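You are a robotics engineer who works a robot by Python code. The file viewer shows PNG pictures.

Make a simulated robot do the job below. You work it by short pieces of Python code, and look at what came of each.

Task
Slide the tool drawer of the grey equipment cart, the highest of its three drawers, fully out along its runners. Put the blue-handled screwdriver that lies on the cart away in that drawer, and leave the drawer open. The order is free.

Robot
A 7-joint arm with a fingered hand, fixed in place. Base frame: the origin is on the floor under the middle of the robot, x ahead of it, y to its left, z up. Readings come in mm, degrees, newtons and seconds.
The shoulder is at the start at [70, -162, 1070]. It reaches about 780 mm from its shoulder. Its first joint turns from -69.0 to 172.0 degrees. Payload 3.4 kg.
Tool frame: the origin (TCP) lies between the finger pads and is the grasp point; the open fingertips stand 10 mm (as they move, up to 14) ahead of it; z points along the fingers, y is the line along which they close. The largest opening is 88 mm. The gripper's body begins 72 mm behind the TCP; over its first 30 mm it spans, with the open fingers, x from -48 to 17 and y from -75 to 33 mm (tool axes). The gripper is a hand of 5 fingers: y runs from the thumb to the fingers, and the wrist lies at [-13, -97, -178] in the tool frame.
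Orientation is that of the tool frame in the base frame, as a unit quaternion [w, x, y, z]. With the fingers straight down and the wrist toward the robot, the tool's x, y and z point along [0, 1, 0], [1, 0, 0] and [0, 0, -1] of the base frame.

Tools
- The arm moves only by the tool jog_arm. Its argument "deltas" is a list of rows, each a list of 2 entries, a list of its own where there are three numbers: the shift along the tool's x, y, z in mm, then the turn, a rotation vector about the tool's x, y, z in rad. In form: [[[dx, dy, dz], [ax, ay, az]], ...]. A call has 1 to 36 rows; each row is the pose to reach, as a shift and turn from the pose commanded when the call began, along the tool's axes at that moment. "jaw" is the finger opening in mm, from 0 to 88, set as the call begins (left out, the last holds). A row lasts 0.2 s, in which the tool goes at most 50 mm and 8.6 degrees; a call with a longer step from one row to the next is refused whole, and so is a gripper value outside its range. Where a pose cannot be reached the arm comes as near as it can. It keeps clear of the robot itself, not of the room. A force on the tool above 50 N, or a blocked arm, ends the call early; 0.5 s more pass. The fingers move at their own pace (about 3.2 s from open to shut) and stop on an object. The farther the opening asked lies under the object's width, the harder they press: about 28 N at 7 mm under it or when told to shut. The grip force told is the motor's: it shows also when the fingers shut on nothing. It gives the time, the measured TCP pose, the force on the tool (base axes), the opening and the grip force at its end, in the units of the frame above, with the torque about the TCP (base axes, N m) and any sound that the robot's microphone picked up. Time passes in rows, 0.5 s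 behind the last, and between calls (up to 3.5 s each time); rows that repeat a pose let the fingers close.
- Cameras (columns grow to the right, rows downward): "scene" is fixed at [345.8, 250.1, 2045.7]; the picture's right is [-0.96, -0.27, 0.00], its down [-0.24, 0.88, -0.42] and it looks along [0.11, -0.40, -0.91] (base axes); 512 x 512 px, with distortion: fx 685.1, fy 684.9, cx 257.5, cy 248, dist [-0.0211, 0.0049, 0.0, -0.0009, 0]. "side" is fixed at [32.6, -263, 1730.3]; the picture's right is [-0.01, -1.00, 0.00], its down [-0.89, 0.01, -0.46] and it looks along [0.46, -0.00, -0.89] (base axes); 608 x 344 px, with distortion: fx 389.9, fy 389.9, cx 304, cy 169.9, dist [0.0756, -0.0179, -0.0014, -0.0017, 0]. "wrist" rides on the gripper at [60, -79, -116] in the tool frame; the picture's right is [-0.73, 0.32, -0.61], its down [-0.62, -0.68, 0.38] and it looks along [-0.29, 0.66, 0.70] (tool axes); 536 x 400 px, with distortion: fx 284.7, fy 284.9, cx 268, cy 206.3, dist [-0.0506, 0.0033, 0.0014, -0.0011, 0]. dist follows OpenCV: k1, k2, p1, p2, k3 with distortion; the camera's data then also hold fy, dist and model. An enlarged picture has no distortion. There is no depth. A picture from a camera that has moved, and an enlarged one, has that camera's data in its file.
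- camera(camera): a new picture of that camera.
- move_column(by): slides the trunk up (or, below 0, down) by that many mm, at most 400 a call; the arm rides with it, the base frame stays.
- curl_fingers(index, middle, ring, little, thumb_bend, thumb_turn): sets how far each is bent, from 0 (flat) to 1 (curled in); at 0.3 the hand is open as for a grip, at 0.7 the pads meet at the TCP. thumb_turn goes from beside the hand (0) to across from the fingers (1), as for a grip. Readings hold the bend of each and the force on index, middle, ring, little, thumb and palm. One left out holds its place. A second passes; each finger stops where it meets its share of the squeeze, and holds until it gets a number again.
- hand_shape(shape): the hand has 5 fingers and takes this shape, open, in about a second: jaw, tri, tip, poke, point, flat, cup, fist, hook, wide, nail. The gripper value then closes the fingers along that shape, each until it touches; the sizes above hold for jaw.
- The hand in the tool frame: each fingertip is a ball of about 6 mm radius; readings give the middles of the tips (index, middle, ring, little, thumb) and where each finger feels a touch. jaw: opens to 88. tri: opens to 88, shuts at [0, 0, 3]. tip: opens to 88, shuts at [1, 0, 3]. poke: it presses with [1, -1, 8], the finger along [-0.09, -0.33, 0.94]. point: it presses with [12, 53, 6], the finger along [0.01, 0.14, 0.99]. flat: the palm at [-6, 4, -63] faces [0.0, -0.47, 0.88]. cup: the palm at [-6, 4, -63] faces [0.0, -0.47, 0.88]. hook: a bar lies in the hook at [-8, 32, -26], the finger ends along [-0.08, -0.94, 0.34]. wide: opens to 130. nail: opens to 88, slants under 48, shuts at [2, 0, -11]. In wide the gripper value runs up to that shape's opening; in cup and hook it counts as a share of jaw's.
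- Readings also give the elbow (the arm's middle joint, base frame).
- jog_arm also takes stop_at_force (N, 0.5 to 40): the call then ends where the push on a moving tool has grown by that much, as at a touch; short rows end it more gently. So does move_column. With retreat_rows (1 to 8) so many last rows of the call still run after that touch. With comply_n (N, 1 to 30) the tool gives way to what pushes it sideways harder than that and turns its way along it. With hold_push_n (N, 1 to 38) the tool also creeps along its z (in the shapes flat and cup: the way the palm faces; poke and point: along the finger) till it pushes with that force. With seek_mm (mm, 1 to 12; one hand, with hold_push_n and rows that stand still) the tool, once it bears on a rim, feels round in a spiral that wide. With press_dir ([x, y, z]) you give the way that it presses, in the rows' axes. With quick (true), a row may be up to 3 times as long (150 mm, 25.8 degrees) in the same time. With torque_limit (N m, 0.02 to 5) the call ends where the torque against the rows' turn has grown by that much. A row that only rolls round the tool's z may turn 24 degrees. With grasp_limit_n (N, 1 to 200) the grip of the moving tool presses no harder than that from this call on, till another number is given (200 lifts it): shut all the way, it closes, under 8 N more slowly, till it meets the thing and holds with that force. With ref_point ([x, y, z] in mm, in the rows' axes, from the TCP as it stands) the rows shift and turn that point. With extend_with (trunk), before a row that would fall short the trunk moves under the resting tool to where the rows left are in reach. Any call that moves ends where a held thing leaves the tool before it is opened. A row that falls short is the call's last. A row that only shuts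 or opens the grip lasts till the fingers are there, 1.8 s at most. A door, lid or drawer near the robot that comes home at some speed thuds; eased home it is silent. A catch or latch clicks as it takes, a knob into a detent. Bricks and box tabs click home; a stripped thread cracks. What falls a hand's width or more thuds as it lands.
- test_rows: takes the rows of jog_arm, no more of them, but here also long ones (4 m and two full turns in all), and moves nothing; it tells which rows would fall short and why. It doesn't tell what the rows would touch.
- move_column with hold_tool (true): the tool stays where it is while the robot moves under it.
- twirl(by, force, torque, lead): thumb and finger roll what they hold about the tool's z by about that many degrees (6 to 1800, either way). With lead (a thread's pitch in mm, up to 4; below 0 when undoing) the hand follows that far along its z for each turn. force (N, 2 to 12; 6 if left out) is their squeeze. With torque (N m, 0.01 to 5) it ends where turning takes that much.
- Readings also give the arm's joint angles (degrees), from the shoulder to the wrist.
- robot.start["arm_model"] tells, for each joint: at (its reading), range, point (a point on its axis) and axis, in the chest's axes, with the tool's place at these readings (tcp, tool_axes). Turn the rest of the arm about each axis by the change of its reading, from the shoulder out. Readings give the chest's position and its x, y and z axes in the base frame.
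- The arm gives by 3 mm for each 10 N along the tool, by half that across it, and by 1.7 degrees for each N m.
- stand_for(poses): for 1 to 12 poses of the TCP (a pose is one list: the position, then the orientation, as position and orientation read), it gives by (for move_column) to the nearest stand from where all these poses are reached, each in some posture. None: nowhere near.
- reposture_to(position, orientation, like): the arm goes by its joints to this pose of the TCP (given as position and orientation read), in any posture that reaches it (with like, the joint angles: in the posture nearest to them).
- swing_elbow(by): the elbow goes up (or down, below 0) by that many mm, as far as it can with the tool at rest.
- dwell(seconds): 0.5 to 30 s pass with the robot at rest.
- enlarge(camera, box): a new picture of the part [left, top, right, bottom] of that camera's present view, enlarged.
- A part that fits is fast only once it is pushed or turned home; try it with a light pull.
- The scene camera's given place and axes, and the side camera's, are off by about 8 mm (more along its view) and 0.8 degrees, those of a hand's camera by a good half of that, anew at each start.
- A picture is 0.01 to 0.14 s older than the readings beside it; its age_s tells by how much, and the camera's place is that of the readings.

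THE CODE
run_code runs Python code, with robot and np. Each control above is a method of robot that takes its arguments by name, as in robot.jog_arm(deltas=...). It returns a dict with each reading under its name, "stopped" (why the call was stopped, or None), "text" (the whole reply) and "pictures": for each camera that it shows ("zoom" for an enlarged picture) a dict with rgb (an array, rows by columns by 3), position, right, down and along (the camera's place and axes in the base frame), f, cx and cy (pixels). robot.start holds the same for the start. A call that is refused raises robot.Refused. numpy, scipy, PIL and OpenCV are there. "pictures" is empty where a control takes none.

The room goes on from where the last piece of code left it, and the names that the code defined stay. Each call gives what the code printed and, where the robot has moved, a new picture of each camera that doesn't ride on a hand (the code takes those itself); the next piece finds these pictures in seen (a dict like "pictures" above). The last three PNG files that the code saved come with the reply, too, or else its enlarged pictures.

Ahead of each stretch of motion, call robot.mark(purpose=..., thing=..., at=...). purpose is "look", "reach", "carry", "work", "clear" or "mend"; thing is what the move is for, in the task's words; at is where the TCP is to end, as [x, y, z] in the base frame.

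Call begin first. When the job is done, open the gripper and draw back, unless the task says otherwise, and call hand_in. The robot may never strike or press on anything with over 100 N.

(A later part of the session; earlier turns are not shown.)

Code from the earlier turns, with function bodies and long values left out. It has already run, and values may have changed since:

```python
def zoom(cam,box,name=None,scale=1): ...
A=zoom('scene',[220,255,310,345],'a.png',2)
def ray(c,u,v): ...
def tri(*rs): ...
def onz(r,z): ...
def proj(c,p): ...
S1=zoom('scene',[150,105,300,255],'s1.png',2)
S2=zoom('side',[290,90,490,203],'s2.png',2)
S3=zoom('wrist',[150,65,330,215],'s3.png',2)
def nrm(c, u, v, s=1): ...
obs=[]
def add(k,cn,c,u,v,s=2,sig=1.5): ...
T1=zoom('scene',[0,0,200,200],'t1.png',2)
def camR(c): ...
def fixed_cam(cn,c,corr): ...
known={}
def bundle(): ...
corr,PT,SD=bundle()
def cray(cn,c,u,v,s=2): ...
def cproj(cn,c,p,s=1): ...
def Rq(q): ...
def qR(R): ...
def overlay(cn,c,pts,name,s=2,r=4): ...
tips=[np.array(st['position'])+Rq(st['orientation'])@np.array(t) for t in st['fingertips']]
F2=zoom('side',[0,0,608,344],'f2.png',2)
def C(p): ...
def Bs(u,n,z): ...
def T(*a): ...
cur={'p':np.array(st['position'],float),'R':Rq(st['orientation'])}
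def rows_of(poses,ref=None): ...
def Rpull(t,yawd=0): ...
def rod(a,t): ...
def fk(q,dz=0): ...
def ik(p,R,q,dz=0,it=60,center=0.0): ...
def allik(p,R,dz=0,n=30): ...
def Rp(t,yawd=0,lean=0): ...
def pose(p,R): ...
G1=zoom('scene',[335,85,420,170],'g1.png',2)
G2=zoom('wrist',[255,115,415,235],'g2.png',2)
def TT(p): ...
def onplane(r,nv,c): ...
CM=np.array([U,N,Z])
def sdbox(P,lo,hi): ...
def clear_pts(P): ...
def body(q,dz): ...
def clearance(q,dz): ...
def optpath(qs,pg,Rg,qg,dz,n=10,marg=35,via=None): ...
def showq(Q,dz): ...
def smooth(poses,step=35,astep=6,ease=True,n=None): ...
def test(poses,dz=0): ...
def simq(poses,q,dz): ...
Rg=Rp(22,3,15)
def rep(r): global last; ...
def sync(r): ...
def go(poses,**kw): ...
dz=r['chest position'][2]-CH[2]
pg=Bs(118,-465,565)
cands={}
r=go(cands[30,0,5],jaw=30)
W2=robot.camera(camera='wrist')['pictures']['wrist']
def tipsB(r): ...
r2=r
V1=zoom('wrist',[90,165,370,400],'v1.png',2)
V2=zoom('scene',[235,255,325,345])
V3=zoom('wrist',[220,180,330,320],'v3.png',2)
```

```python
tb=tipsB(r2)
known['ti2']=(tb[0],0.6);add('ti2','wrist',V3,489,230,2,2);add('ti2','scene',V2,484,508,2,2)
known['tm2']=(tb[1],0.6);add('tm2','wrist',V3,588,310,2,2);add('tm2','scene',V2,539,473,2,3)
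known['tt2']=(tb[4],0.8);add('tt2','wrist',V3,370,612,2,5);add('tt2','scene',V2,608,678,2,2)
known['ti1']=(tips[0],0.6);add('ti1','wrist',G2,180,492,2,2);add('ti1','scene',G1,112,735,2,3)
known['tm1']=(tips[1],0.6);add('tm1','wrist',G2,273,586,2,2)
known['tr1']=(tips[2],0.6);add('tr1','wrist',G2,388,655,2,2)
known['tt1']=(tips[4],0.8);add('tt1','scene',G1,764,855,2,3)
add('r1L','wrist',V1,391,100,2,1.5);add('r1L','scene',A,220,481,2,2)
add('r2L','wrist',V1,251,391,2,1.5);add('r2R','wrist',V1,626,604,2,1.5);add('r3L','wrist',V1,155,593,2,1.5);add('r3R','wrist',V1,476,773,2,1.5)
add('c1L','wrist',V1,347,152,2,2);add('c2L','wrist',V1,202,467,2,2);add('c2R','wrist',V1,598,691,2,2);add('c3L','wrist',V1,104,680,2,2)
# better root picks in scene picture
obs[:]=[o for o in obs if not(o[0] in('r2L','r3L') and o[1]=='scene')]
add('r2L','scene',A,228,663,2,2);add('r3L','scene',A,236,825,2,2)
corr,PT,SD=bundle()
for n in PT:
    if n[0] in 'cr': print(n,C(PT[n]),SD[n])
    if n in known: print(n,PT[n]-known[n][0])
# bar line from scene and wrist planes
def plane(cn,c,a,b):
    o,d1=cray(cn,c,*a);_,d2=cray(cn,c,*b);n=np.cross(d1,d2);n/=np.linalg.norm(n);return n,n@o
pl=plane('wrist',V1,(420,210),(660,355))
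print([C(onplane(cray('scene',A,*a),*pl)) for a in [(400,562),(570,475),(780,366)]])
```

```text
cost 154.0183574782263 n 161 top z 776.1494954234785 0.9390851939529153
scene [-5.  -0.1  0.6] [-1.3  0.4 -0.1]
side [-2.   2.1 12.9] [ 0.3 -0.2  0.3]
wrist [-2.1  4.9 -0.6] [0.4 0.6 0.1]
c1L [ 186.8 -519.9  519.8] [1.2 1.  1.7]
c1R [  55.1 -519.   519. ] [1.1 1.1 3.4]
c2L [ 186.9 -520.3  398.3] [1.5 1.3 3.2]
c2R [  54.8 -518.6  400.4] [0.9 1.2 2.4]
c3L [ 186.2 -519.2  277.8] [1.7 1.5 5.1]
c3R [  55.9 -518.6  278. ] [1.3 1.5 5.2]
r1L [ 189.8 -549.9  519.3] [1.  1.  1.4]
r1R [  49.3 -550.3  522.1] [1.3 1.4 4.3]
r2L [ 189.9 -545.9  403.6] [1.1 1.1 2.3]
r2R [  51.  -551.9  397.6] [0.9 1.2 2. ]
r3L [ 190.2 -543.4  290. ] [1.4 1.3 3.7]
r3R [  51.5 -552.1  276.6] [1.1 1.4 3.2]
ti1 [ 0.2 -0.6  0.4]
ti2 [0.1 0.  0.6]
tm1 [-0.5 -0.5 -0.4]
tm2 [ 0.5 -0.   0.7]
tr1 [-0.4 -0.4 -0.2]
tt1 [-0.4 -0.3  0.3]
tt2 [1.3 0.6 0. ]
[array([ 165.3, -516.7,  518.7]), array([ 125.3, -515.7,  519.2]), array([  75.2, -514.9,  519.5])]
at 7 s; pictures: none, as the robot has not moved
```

```python
Rm=Rq(r2['orientation']);pm=np.array(r2['position'])
for n,a,x in [('m pip',(531,372),-1.5),('i pip',(497,457),15),('i dip',(468,487),13),('th ip',(642,722),7)]:
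    print(n,Rm.T@(onplane(cray('scene',V2,*a),Rm[:,0],pm@Rm[:,0]+x)-pm))
FS=np.array([[5.7,21.4,4,6.3],[-8.7,21,3.6,6.3],[-23.3,21,-.3,6.3],[-36,23,-9.5,6],[0,-22,1.5,7],[6,26,-14,7],[-9,32,-10,7],[-23,30,-13,7],[-9,41,-33,8],[-23,37,-35,8],[-36,29,-22,6.5],[-9,30,-69,12],[6,26,-64,12],[0,-24,-19,8]])
def fclear(p,R):
    P=(p+FS[:,:3]@R.T)@CM.T
    bar=np.hypot(P[:,1]+515.7,P[:,2]-519.3)-5-FS[:,3]
    face=P[:,1]+550.5-FS[:,3]
    es=sdbox(P,[145,-555,597],[185,-517,640])-FS[:,3]
    return np.array([bar.min(),face.min(),es.min()]),bar.argmin(),face.argmin()
Rg=Rp(23,1,15)
pin=smooth([(cur['p'],cur['R']),(Bs(119,-497,540),Rg),(Bs(122,-514,512),Rg)],step=8,ease=False)
for p,R in pin: print(C(p),*fclear(p,R))
print(Rg.T@(Bs(120,-515.7,519.3)-pin[-1][0]))
print(test(pin+[(Bs(122,-514+d,512),Rg) for d in range(20,401,20)]),len(pin))
```

```text
m pip [ -1.5  42.8 -29.5]
i pip [ 15.   32.7 -30.8]
i dip [13.  28.  -9.6]
th ip [  7.  -29.7 -12.7]
[ 118.1 -471.3  560.9] [38.  43.6 31.4] 2 8
[ 118.1 -477.5  556.8] [31.8 37.6 29. ] 2 8
[ 118.3 -483.5  552.4] [25.9 31.9 28.2] 2 8
[ 118.5 -489.2  547.8] [20.3 26.4 29.1] 2 8
[ 118.8 -494.5  542.8] [15.1 21.4 31.6] 2 8
[ 119.2 -499.2  537.3] [10.3 16.8 29. ] 1 8
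[ 119.8 -503.3  531.4] [ 6.4 12.7 26.7] 1 8
[ 120.5 -507.1  525.1] [ 4.5  8.9 25. ] 1 8
[ 121.2 -510.6  518.6] [ 5.1  5.4 24.6] 0 8
[ 122. -514.  512.] [ 7.5  2.  25.8] 0 8
[-0.4  4.4 -6.4]
would fall short: row 30 (row 30: the arm would meet the robot's body; short by 21.0 mm and 0.0 degrees; no clear posture reaches the last pose from here; it does with the tool turned by [18.0, 23.0, 7.0] degrees about the base axes; with extend_with the robot looks for a place from which the rows are in reach) 10
at 7 s; pictures: scene, side
```

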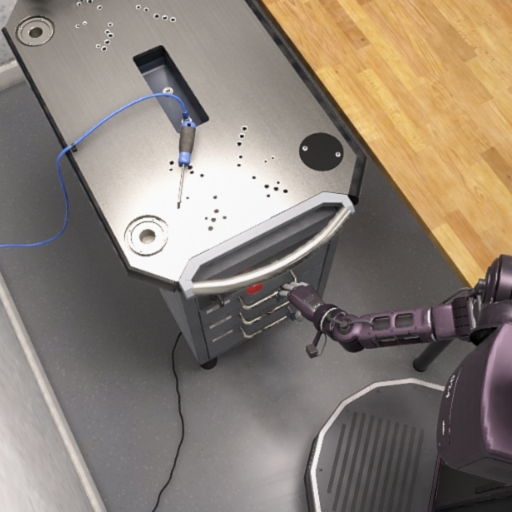

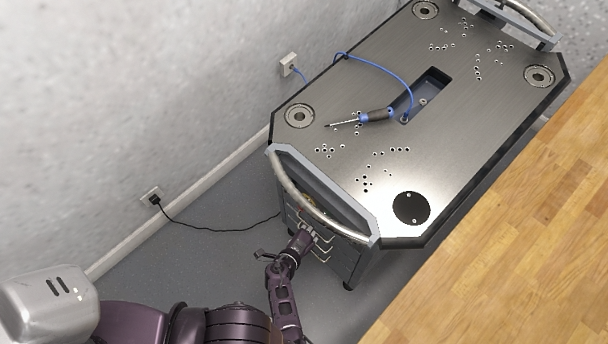

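```python
FS=np.array([[5.7,19,4,6.3],[-8.7,18.5,3.6,6.3],[-23.3,18.5,-.3,6.3],[-36,20.5,-9.5,6],[0,-19.5,1.5,7],[6,26,-9.6,7],[-9,31,-8,7],[-23,29,-11,7],[-9,41,-28.5,8],[-23,36,-31,8],[-36,28,-20,6.5],[-9,30,-69,12],[6,26,-64,12],[0,-27,-13,8]])
Rg=Rp(25,0.5,15)
pin=smooth([(cur['p'],cur['R']),(Bs(119,-498,538),Rg),(Bs(122,-514,510.5),Rg)],step=8,ease=False)
cl=np.array([fclear(p+Bs(0,-0.7,1.5),R)[0] for p,R in pin]);print(cl.min(0),Rg.T@(Bs(120,-515.7,519.3)-pin[-1][0]))
tx=test(pin+[(Bs(122,-514+d,510.5),Rg) for d in range(20,341,20)]);print(tx)
if cl.min()>1.5 and tx.startswith('every'):
    r=go(pin,jaw=25,stop_at_force=8)
    V=zoom('wrist',[150,130,400,330],'v1.png',2);V=zoom('scene',[235,255,325,345],'v2.png',2)
```

```text
[ 3.1  1.2 25. ] [-0.1  5.2 -7.5]
every row is in reach
at 7 s; pictures: scene, side
```

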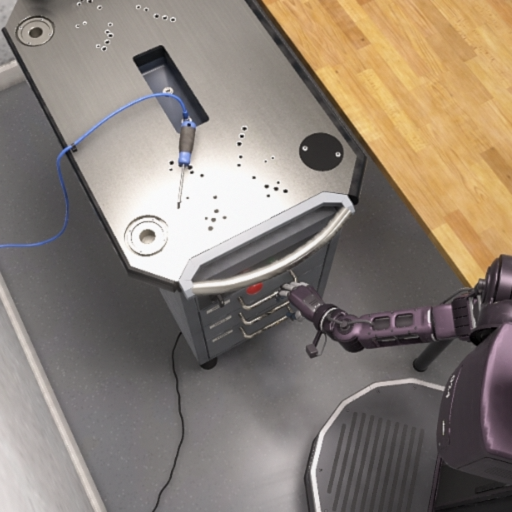

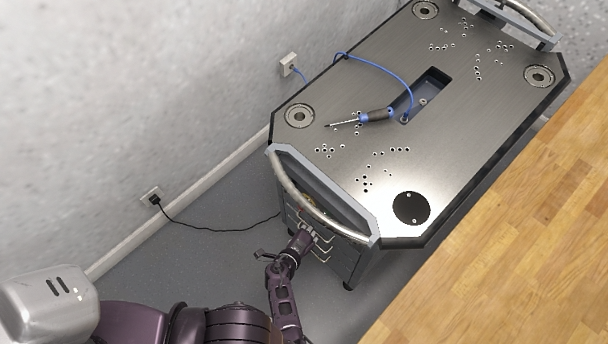

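```python
pin=smooth([(cur['p'],cur['R']),(Bs(119,-498.5,538),Rg),(Bs(122,-512.5,512),Rg)],step=8,ease=False)
cl=np.array([fclear(p+Bs(0,-0.7,1.5),R)[0] for p,R in pin]);print(cl.min(0),Rg.T@(Bs(120,-515.7,519.3)-pin[-1][0]))
r=go(pin,jaw=25,stop_at_force=8);print(r['fingertips'])
Va=zoom('wrist',[150,130,400,330],'v1.png',2);Vb=zoom('scene',[235,255,325,345],'v2.png',2)
```

```text
[ 2.9  2.7 25. ] [-0.6  6.  -5.6]
t 10.3 stop None pos [ 448.9 -277.1  512.2] C [ 121.5 -513.4  512.2] F [-0.1 -1.3  0.4] T [0.01, -0.02, 0.03] open 25.6 gf 0.0
  q [10.7, 11.4, -27.3, 31.7, -92.4, -37.8, 156.3] elbow [ -42.4 -255.8  847.6] chest [1.1, -2.2, 1140.1] ff [0.0, 0.0, 0.0, 0.0, 0.0, 0.0] bend [0.59, 0.59, 0.58, 0.59, 0.58, 1.0]
   joints allow a turn about the tool's z of [110.0, -50.0]
  err [ 0.2 -1.   0.2] [-0.1 -0.  -0.2]
[[4.6, 18.3, 3.2], [-8.8, 18.5, 3.5], [-22.9, 19.2, 0.2], [-35.5, 21.2, -9.8], [0.5, -19.3, 2.1]]
at 10 s; pictures: scene, side, v1.png, v2.png
```

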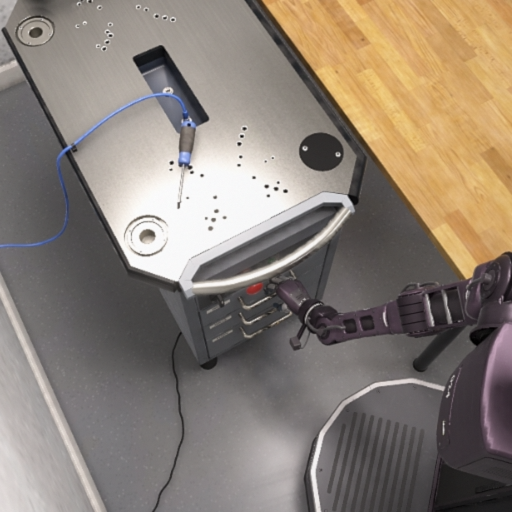

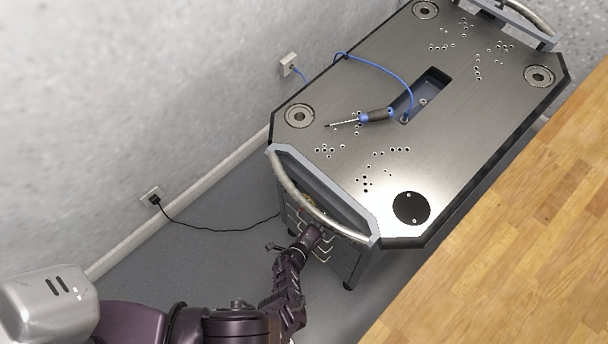

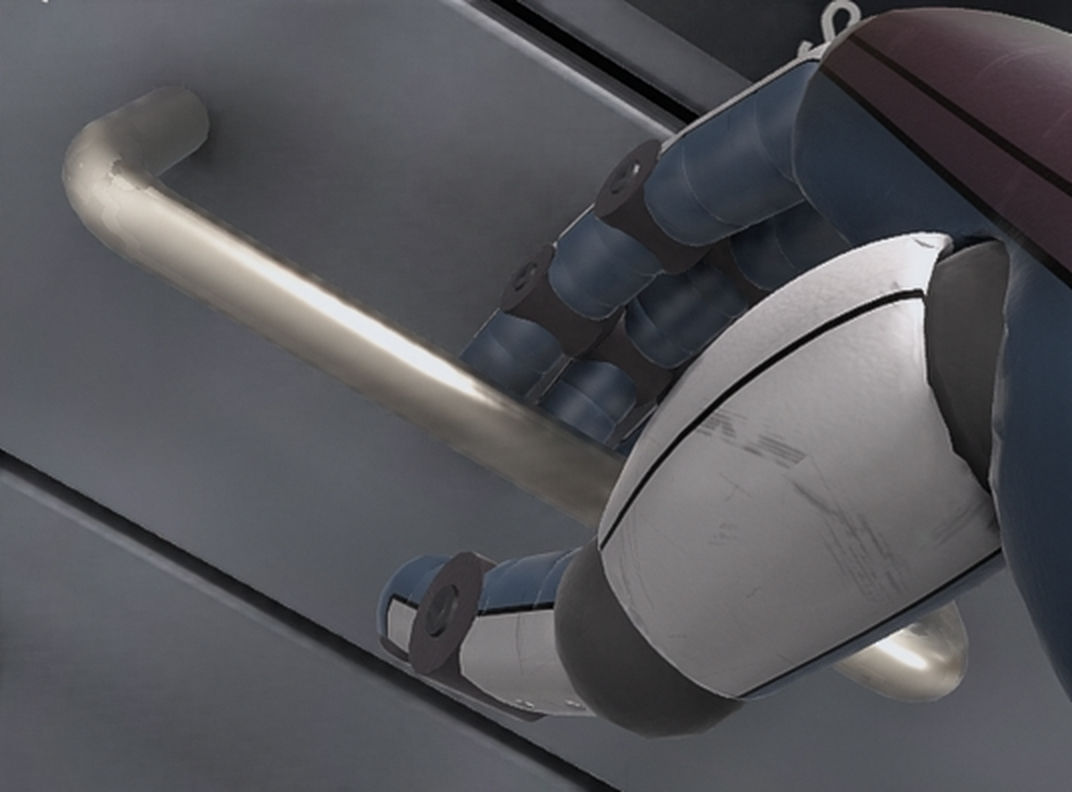

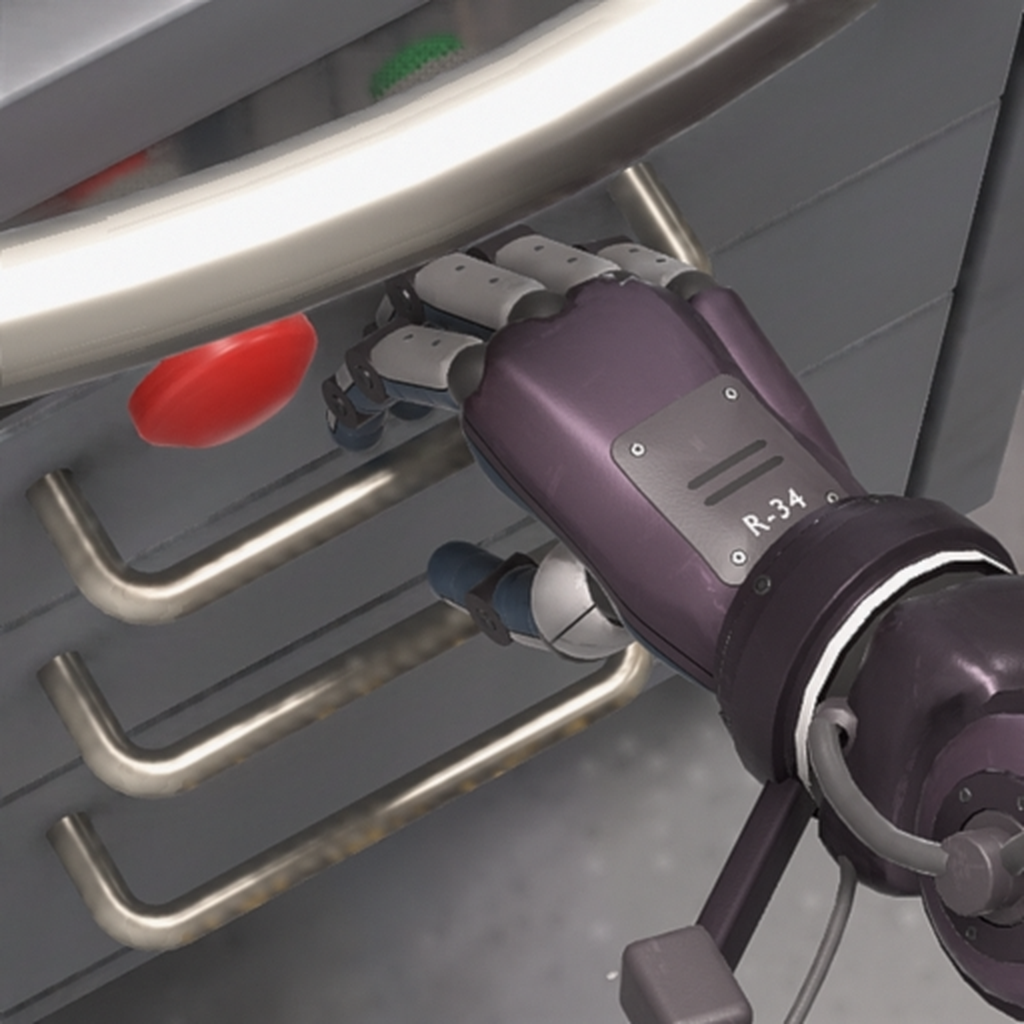

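```python
pl=plane('wrist',Va,(250,284),(550,456))
bp=[onplane(cray('scene',A,*a),*pl) for a in [(400,562),(570,475)]];print([C(b) for b in bp])
pgr=Bs(122,-515,510)
r=go([(cur['p']*0.7+pgr*0.3,Rg),(cur['p']*0.35+pgr*0.65,Rg),(pgr,Rg),(pgr,Rg),(pgr,Rg)],jaw=0);print(r['fingertips'],r['text'])
Va=zoom('wrist',[150,130,400,330],'v1.png',2);Vb=zoom('scene',[235,255,325,345],'v2.png',2)
```

```text
[array([ 165.4, -516.5,  519.3]), array([ 125.5, -515.5,  520. ])]
t 13.3 stop None pos [ 449.3 -280.   505.4] C [ 119.7 -515.7  505.4] F [ -1.8  -0.9 -11.2] T [0.07, 0.0, 0.07] open 3.1 gf 28.1
  q [12.8, 10.8, -29.3, 26.6, -94.4, -37.9, 160.9] elbow [ -31.2 -260.1  846.5] chest [2.4, -4.2, 1139.5] ff [13.8, 1.2, 2.3, 2.5, 24.0, 0.0] bend [0.7, 0.72, 0.72, 0.68, 0.75, 1.0]
   mean force [1.73, -2.31, -8.93]
   touch [[5.7, 9.5, -4.6], [-8.1, 11.0, -9.4], [-24.8, 10.6, -14.2], [-34.9, 9.5, -16.2], [0.8, 2.7, -6.1]]
   joints allow a turn about the tool's z of [80.0, -40.0]
  err [-1.1 -2.1 -4.6] [0.2 0.6 0.2]
[[4.9, 9.0, 2.3], [-9.2, 1.7, 0.6], [-22.7, 1.8, -0.6], [-34.9, 10.7, -10.9], [1.1, 2.3, -0.5]] time: 13.3
position: [449.3, -280.0, 505.4]
orientation: [0.145, 0.882, 0.402, 0.197]
contact_force: [-0.6, -1.9, -11.2]
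mean force: [1.73, -2.31, -8.93]
torque: [0.07, 0.0, 0.07]
opening: 3.1
gripper_force: 28.1
shape: jaw
bend: [0.7, 0.72, 0.72, 0.68, 0.75, 1.0]
finger forces: [13.8, 1.2, 2.3, 2.5, 24.0, 0.0]
fingertips: [[4.9, 9.0, 2.3], [-9.2, 1.7, 0.6], [-22.7, 1.8, -0.6], [-34.9, 10.7, -10.9], [1.1, 2.3, -0.5]]
touch: [[5.7, 9.5, -4.6], [-8.1, 11.0, -9.4], [-24.8, 10.6, -14.2], [-34.9, 9.5, -16.2], [0.8, 2.7, -6.1]]
joint angles: [12.8, 10.8, -29.3, 26.6, -94.4, -37.9, 160.9]
elbow: [161.9, -206.0, 846.5]
joints allow a turn about the tool's z of: [80.0, -40.0]
trunk travel left (down, up): [-626.0, 314.0]
chest position: [2.4, -4.2, 1139.5]
chest axes: [[1.0, 0.0, -0.0021], [0.0, 1.0, 0.003], [0.0021, -0.003, 1.0]]
at 13 s; pictures: scene, side, v1.png, v2.png
```

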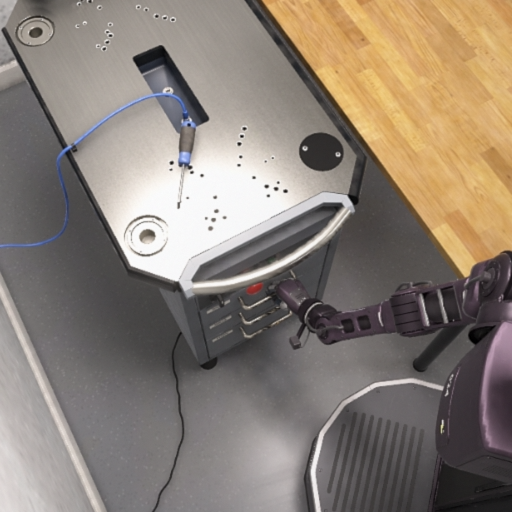

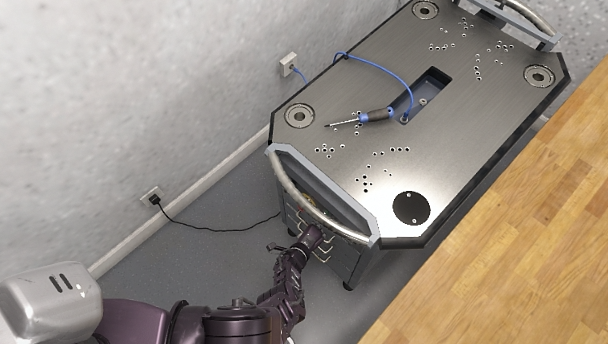

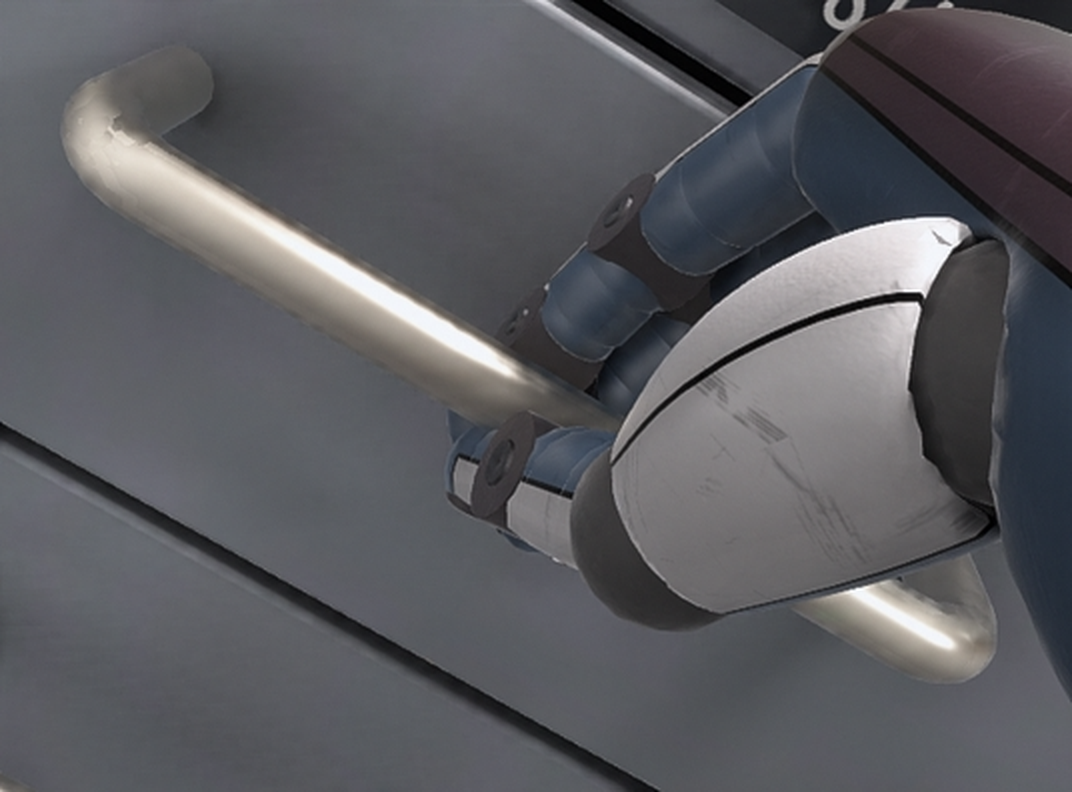

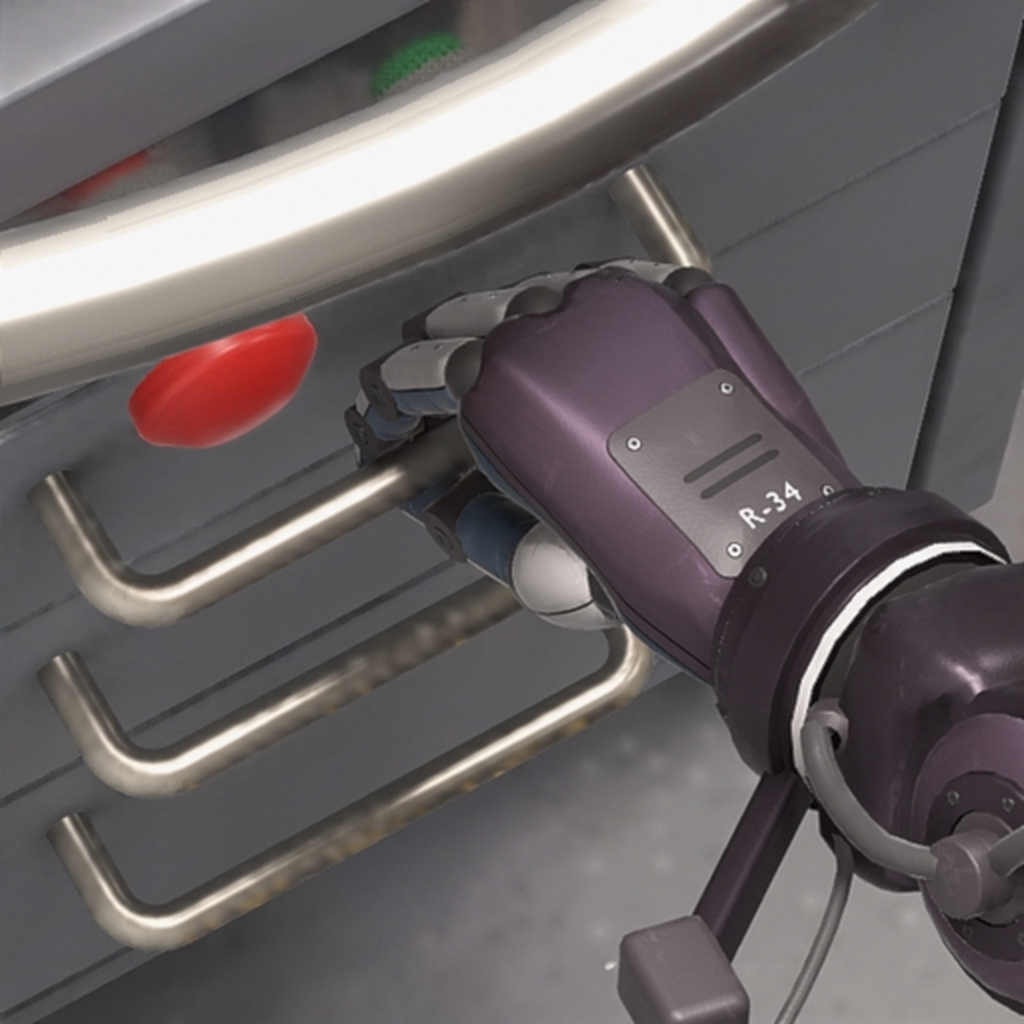

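```python
print(C(cur['p']))
pull=[(Bs(121.5,-515+d,507.5),Rg) for d in range(10,351,10)]
tx=test(pull);print(tx)
if tx.startswith('every'):
    robot.mark(purpose='work',thing='tool drawer',at=pull[-1][0].tolist())
    r=go(pull,stop_at_force=20);print(r['text'])
    Va=zoom('wrist',[0,0,536,400],'v1.png',2);Vb=zoom('scene',[190,230,400,440],'v2.png',2);Vc=zoom('side',[200,190,400,344],'v3.png',2)
```

```text
[ 122. -515.  510.]
every row is in reach
t 27.1 stop stopped in row 34: the force on the tool changed by as much as was asked; the commanded pose now lies on the row's line, as far along as the tool got pos [230.4 -58.6 504.1] C [ 121.5 -204.4  504.1] F [-4.9 -0.9 -5.1] T [0.1, -0.02, 0.12] open 1.9 gf 28.3
  q [-12.4, -3.4, -49.9, 42.8, -88.2, -72.6, 154.1] elbow [ -71.4 -102.2  834.6] chest [-0.4, -1.5, 1139.4] ff [0.1, 0.0, 3.0, 1.7, 31.9, 0.1] bend [0.67, 0.71, 0.71, 0.67, 0.77, 1.0]
   touch [None, None, [-24.0, 12.8, -15.7], [-36.5, 12.2, -18.7], [1.0, 5.2, -3.1]]
   joints allow a turn about the tool's z of [20.0, -110.0]
   stopped in row 34 the force on the tool changed by as much as was asked; the commanded pose now lies on the row's line, as far along as the tool got
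  err [ 27.8 -27.8  -3.4] [-0.   0.1  0.3]
time: 27.1
position: [230.4, -58.6, 504.1]
orientation: [0.148, 0.881, 0.403, 0.2]
contact_force: [-2.8, -4.1, -5.1]
torque: [0.1, -0.02, 0.12]
opening: 1.9
gripper_force: 28.3
shape: jaw
bend: [0.67, 0.71, 0.71, 0.67, 0.77, 1.0]
finger forces: [0.1, 0.0, 3.0, 1.7, 31.9, 0.1]
fingertips: [[1.7, 10.4, 2.9], [-8.0, 3.1, 1.5], [-23.1, 3.5, 0.3], [-35.9, 10.7, -9.9], [0.5, 3.6, -1.4]]
touch: [-, -, [-24.0, 12.8, -15.7], [-36.5, 12.2, -18.7], [1.0, 5.2, -3.1]]
joint angles: [-12.4, -3.4, -49.9, 42.8, -88.2, -72.6, 154.1]
elbow: [21.8, -122.8, 834.6]
joints allow a turn about the tool's z of: [20.0, -110.0]
trunk travel left (down, up): [-626.0, 314.0]
chest position: [-0.4, -1.5, 1139.4]
chest axes: [[1.0, 0.0002, 0.0], [-0.0002, 1.0, 0.0016], [0.0, -0.0016, 1.0]]
stopped in row 34: the force on the tool changed by as much as was asked; the commanded pose now lies on the row's line, as far along as the tool got
at 27 s; pictures: scene, side, v1.png, v2.png, v3.png
```

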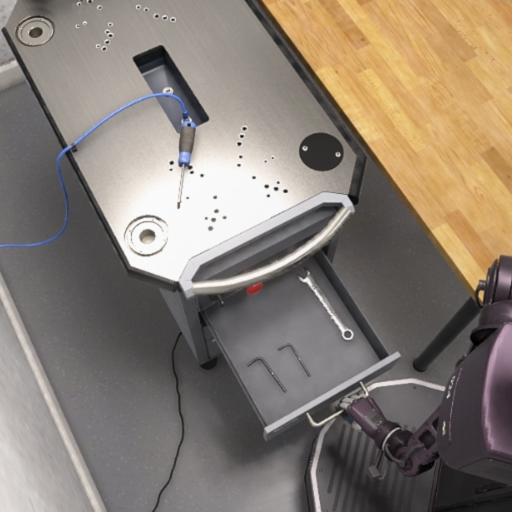

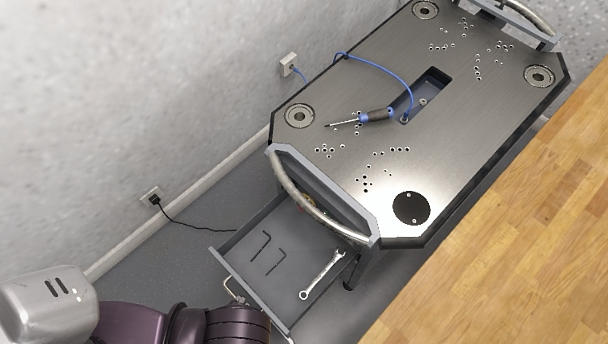

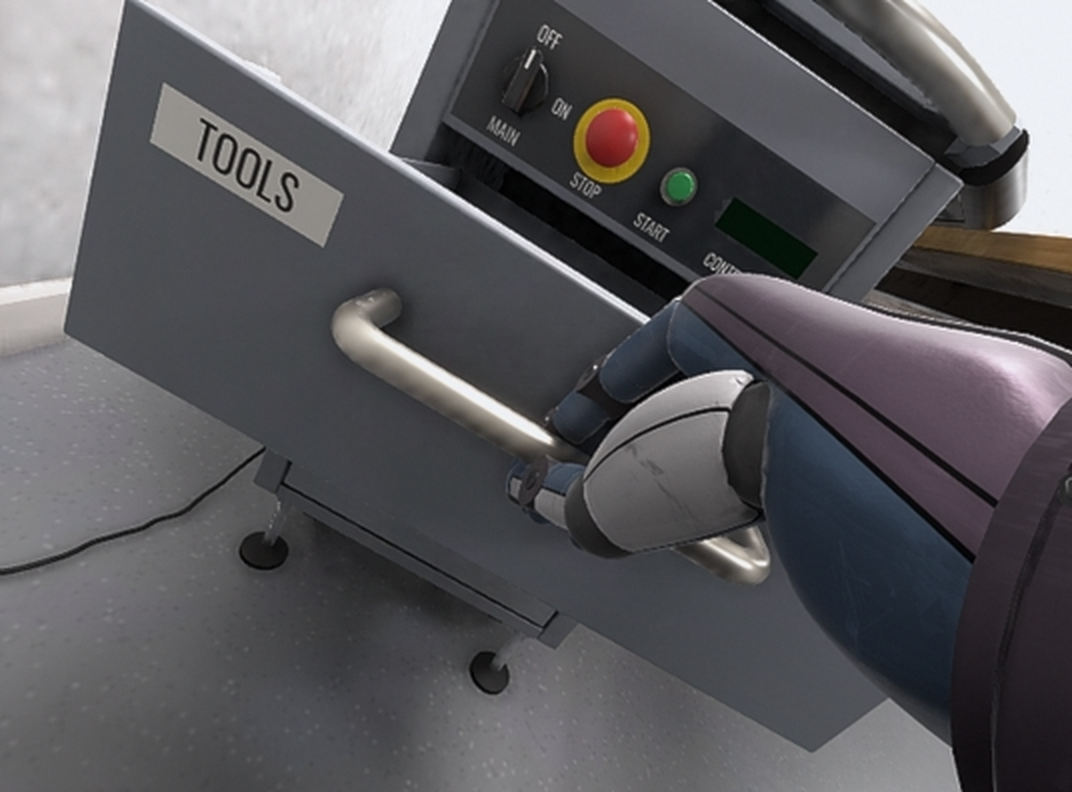

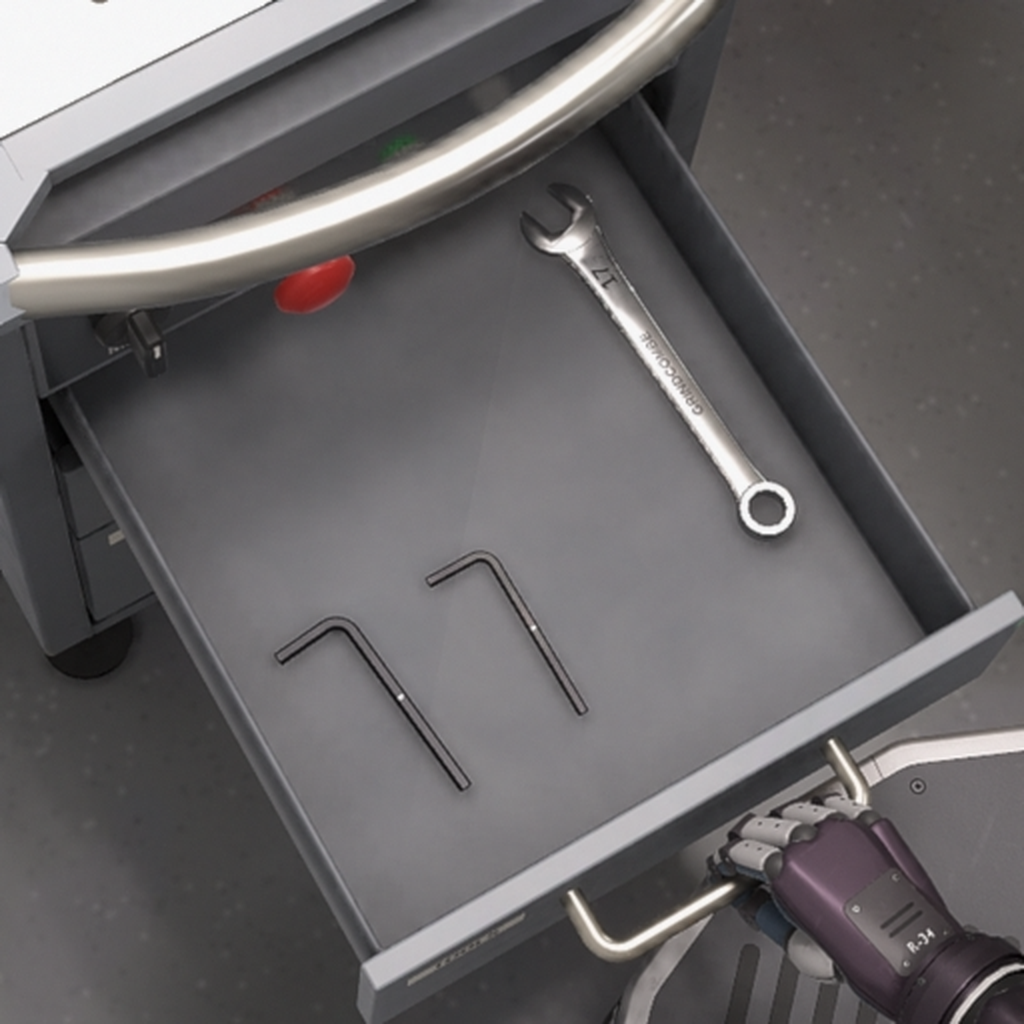

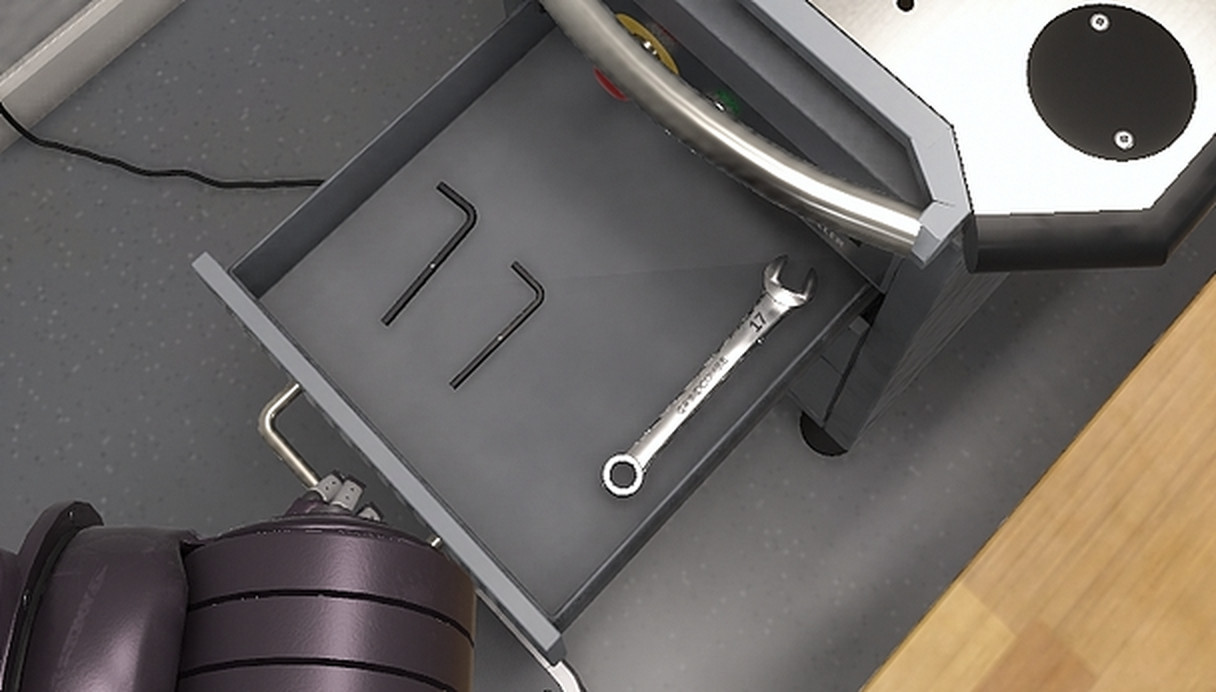

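```python
D1,D2=Vb,Vc
print('root L',C(onz(cray('scene',D1,574,897),519.5)),'was',C(onz(cray('scene',A,220,481),519.5)))
print('bar',C(onz(cray('scene',D1,670,924),519.5)),'was',C(onz(cray('scene',A,400,562),519.5)))
for n,a,b in [('ring',(767,508),(622,474)),('k1 end',(464,786),(386,322)),('k1 short',(279,658),(440,186)),('k2 end',(583,711),(454,385)),('k2 short',(429,582),(515,265)),('k2 bend',(484,555),(541,294)),('k1 bend',(340,620),(473,216)),('jaw',(562,240),(789,295)),('front TL',(377,990),(192,265)),('front TL in',(361,964),(205,252))]:
    print(n,*T(('scene',D1,*a),('side',D2,*b))[1:])
print('walls',C(onz(cray('side',D2,258,301),468)),C(onz(cray('scene',D1,928,635),468)),T(('scene',D1,373,952),('side',D2,229,272))[1:],T(('scene',D1,975,608),('side',D2,558,626))[1:])
```

```text
root L [ 189.7 -238.2  519.5] was [ 189.2 -550.1  519.5]
bar [ 158.2 -206.6  519.5] was [ 165.4 -516.4  519.5]
ring [   1.8 -359.4  467.3] [1.4, 1.4]
k1 end [ 198.4 -317.5  454.3] [1.6, 1.6]
k1 short [ 245.  -414.1  456.1] [1.0, 1.0]
k2 end [ 130.4 -320.6  455.4] [2.0, 2.0]
k2 short [ 162.5 -411.6  453.9] [1.3, 1.3]
k2 bend [ 132.8 -409.3  457.5] [1.3, 1.3]
k1 bend [ 210.3 -415.3  457.7] [0.9, 0.9]
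jaw [   7.7 -539.3  433.4] [1.9, 1.9]
front TL [ 291.1 -243.7  556.4] [1.4, 1.4]
front TL in [ 291.7 -256.   557.2] [0.8, 0.8]
walls [ 271.4 -264.   468. ] [ -31.7 -266.2  468. ] (array([ 281.4, -260.9,  525.6]), [0.2, 0.2]) (array([ -41.4, -259.5,  524.7]), [0.5, 0.5])
at 27 s; pictures: none, as the robot has not moved
```

```python
cur['p']=Bs(121.5,-204.4,507.5);cur['R']=Rg
pull2=[(Bs(121.5,-204.4+d,507.5),Rg) for d in np.arange(3,37,3)]
tx=test(pull2);print(tx)
if tx.startswith('every'):
    robot.mark(purpose='work',thing='tool drawer',at=pull2[-1][0].tolist())
    r=go(pull2,jaw=18,stop_at_force=16);print(r['fingertips'])
    Va=zoom('wrist',[150,130,400,330],'v1.png',2);Vb=zoom('scene',[190,230,400,440],'v2.png',2)
```

```text
every row is in reach
t 29.2 stop stopped in row 8: the force on the tool changed by as much as was asked; the commanded pose now lies on the row's line, as far along as the tool got pos [226.5 -53.9 508.4] C [ 122.  -198.3  508.4] F [ -1.1 -12.5  -0.4] T [0.07, 0.08, 0.22] open 19.5 gf 0.0
  q [-9.8, -1.8, -61.0, 42.9, -78.5, -78.5, 155.0] elbow [ -67.9 -111.9  835. ] chest [0.2, -1.4, 1140.3] ff [3.3, 3.0, 1.7, 4.8, 0.0, 0.1] bend [0.57, 0.62, 0.63, 0.6, 0.62, 1.0]
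   touch [[5.9, 17.2, 0.1], [-8.2, 16.2, -2.4], [-21.2, 15.6, -7.4], [-34.2, 17.1, -12.1], None]
   joints allow a turn about the tool's z of [20.0, -280.0]
   stopped in row 8 the force on the tool changed by as much as was asked; the commanded pose now lies on the row's line, as far along as the tool got
  err [ 21.5 -20.7   0.9] [-0.2 -0.7  0.3]
[[5.6, 19.5, 4.1], [-9.2, 13.4, 3.0], [-23.3, 14.2, -0.4], [-34.8, 20.4, -9.9], [-0.3, -16.0, 2.4]]
at 29 s; pictures: scene, side, v1.png, v2.png
```

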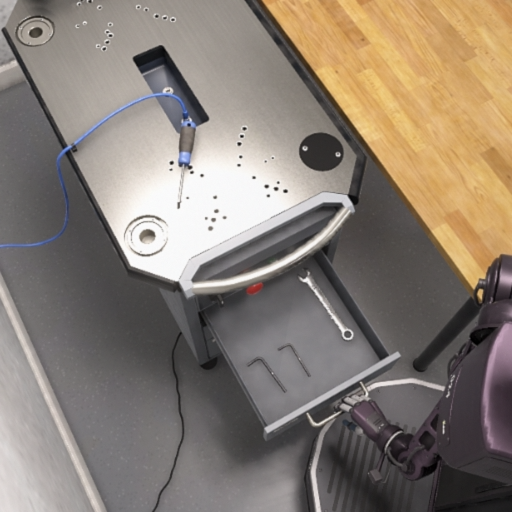

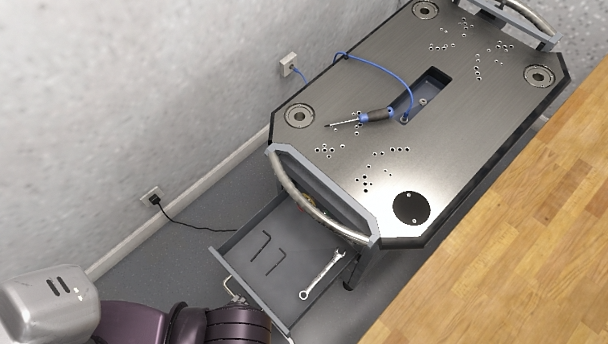

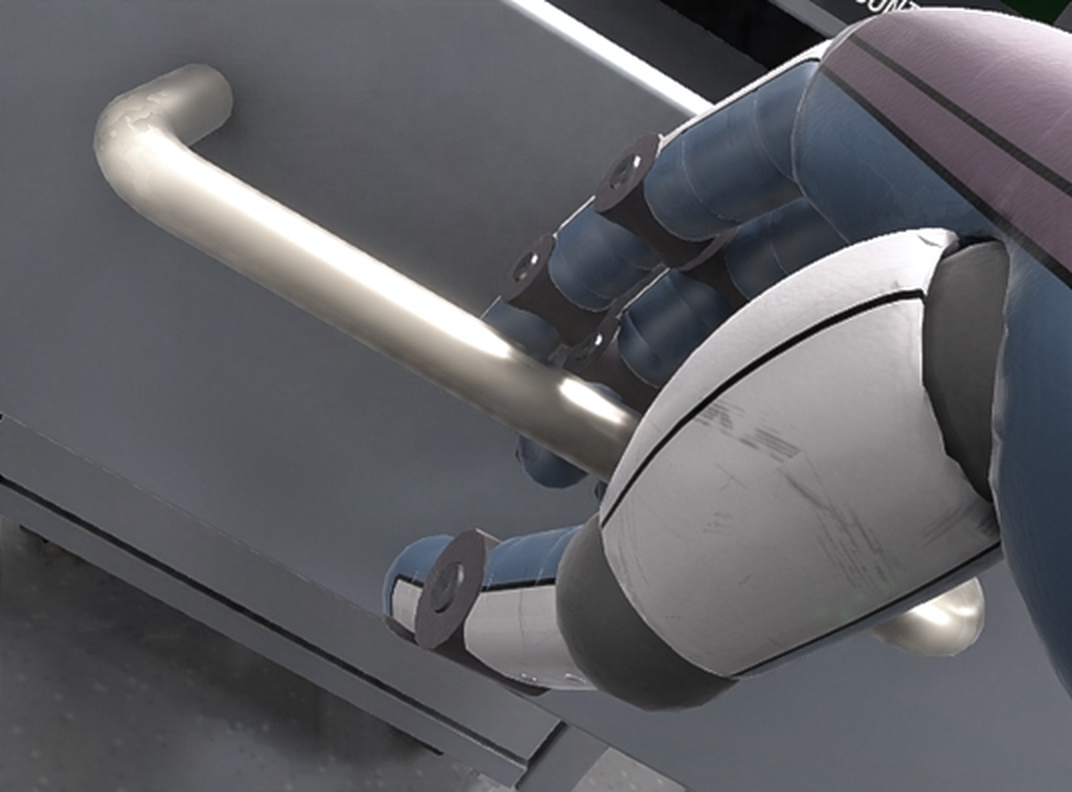

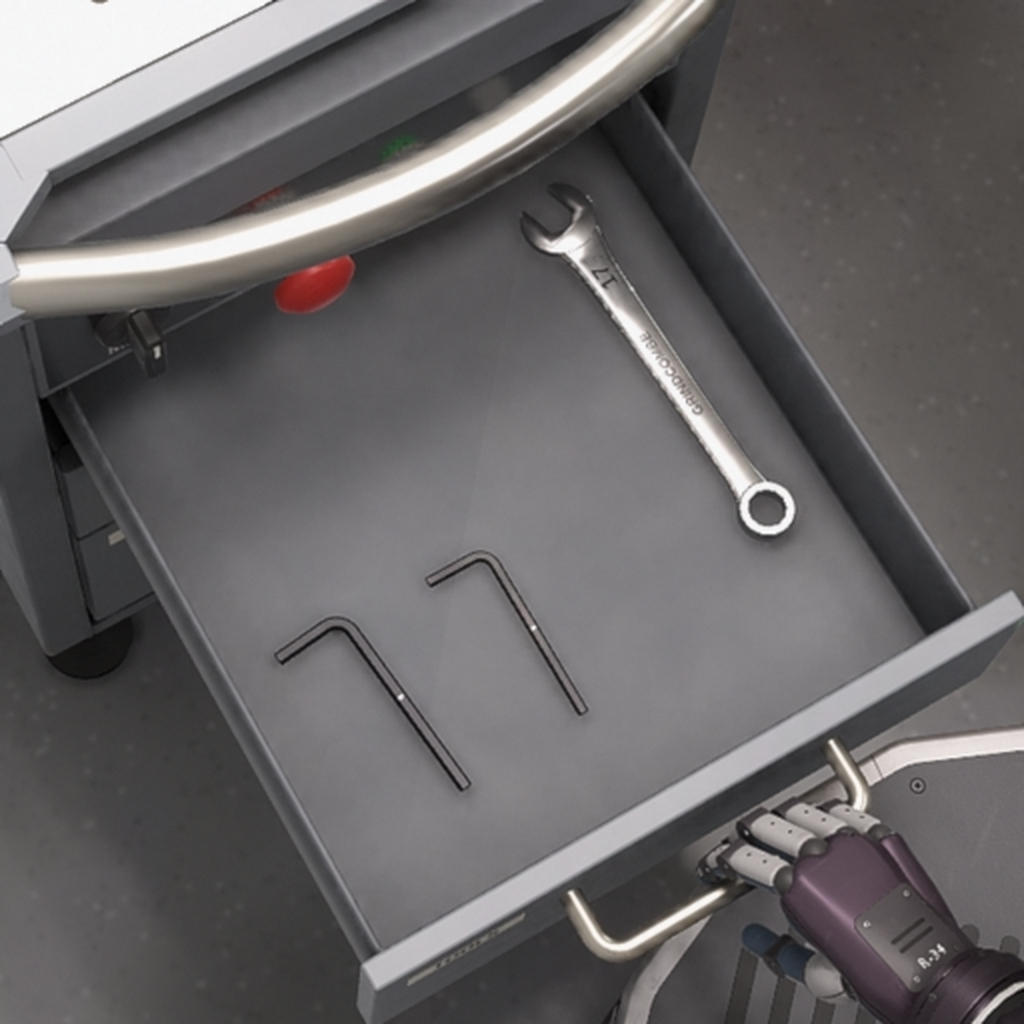

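```python
ZT=776.1
E1=zoom('scene',[140,105,230,215-15],'e1.png',2)
E2=zoom('side',[318,85,420,143],'e2.png',2)
print('sd tip',T(('scene',S1,193,710),('side',S2,213,220),('wrist',S3,380,70)))
print('sd root',T(('scene',S1,231,408),('side',S2,424,179),('wrist',S3,640,254)))
print('sd hole',T(('scene',S1,265,135),('side',S2,610,125),('wrist',S3,858,374)))
print('plug top',T(('scene',S1,238,46),('side',S2,714,138)))
# cable: match scene points against side polyline
sp=np.array([(815,228),(822,212),(823,195),(817,178),(800,158),(775,140),(745,126),(715,116),(690,108)],float)
spd=np.concatenate([np.linspace(a,b,20) for a,b in zip(sp[:-1],sp[1:])])
for a in [(940,545),(920,515),(880,492),(830,484),(760,497),(680,531),(560,600)]:
    c=[tri(cray('scene',T1,*a),cray('side',F2,*b)) for b in spd];p,e=min(c,key=lambda x:x[1][0]);print('cable',p,e)
```

```text
sd tip (array([ 667.7, -319.7,  781.5]), array([ 246.1, -698.3,  781.5]), [0.4, 0.7, 0.3])
sd root (array([ 686.6, -419.5,  787.9]), array([ 188.9, -782.2,  787.9]), [0.4, 0.6, 0.5])
sd hole (array([ 701.6, -505.3,  807.4]), array([ 138.8, -853.4,  807.4]), [0.0, 0.1, 0.1])
plug top (array([ 737.5, -572.4,  747.2]), array([ 116.7, -926.2,  747.2]), [0.5, 0.5])
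cable [ 741.2 -578.2  760.5] [0.0, 0.0]
cable [ 748.6 -578.4  779.9] [0.1, 0.1]
cable [ 764.7 -576.2  793.1] [0.1, 0.1]
cable [ 781.7 -564.7  807.7] [0.0, 0.0]
cable [ 809.2 -551.7  805.5] [0.0, 0.0]
cable [ 894.5 -619.2  656.9] [0.0, 0.0]
cable [1030.7 -699.5  431.9] [0.1, 0.1]
at 29 s; pictures: e1.png, e2.png
```

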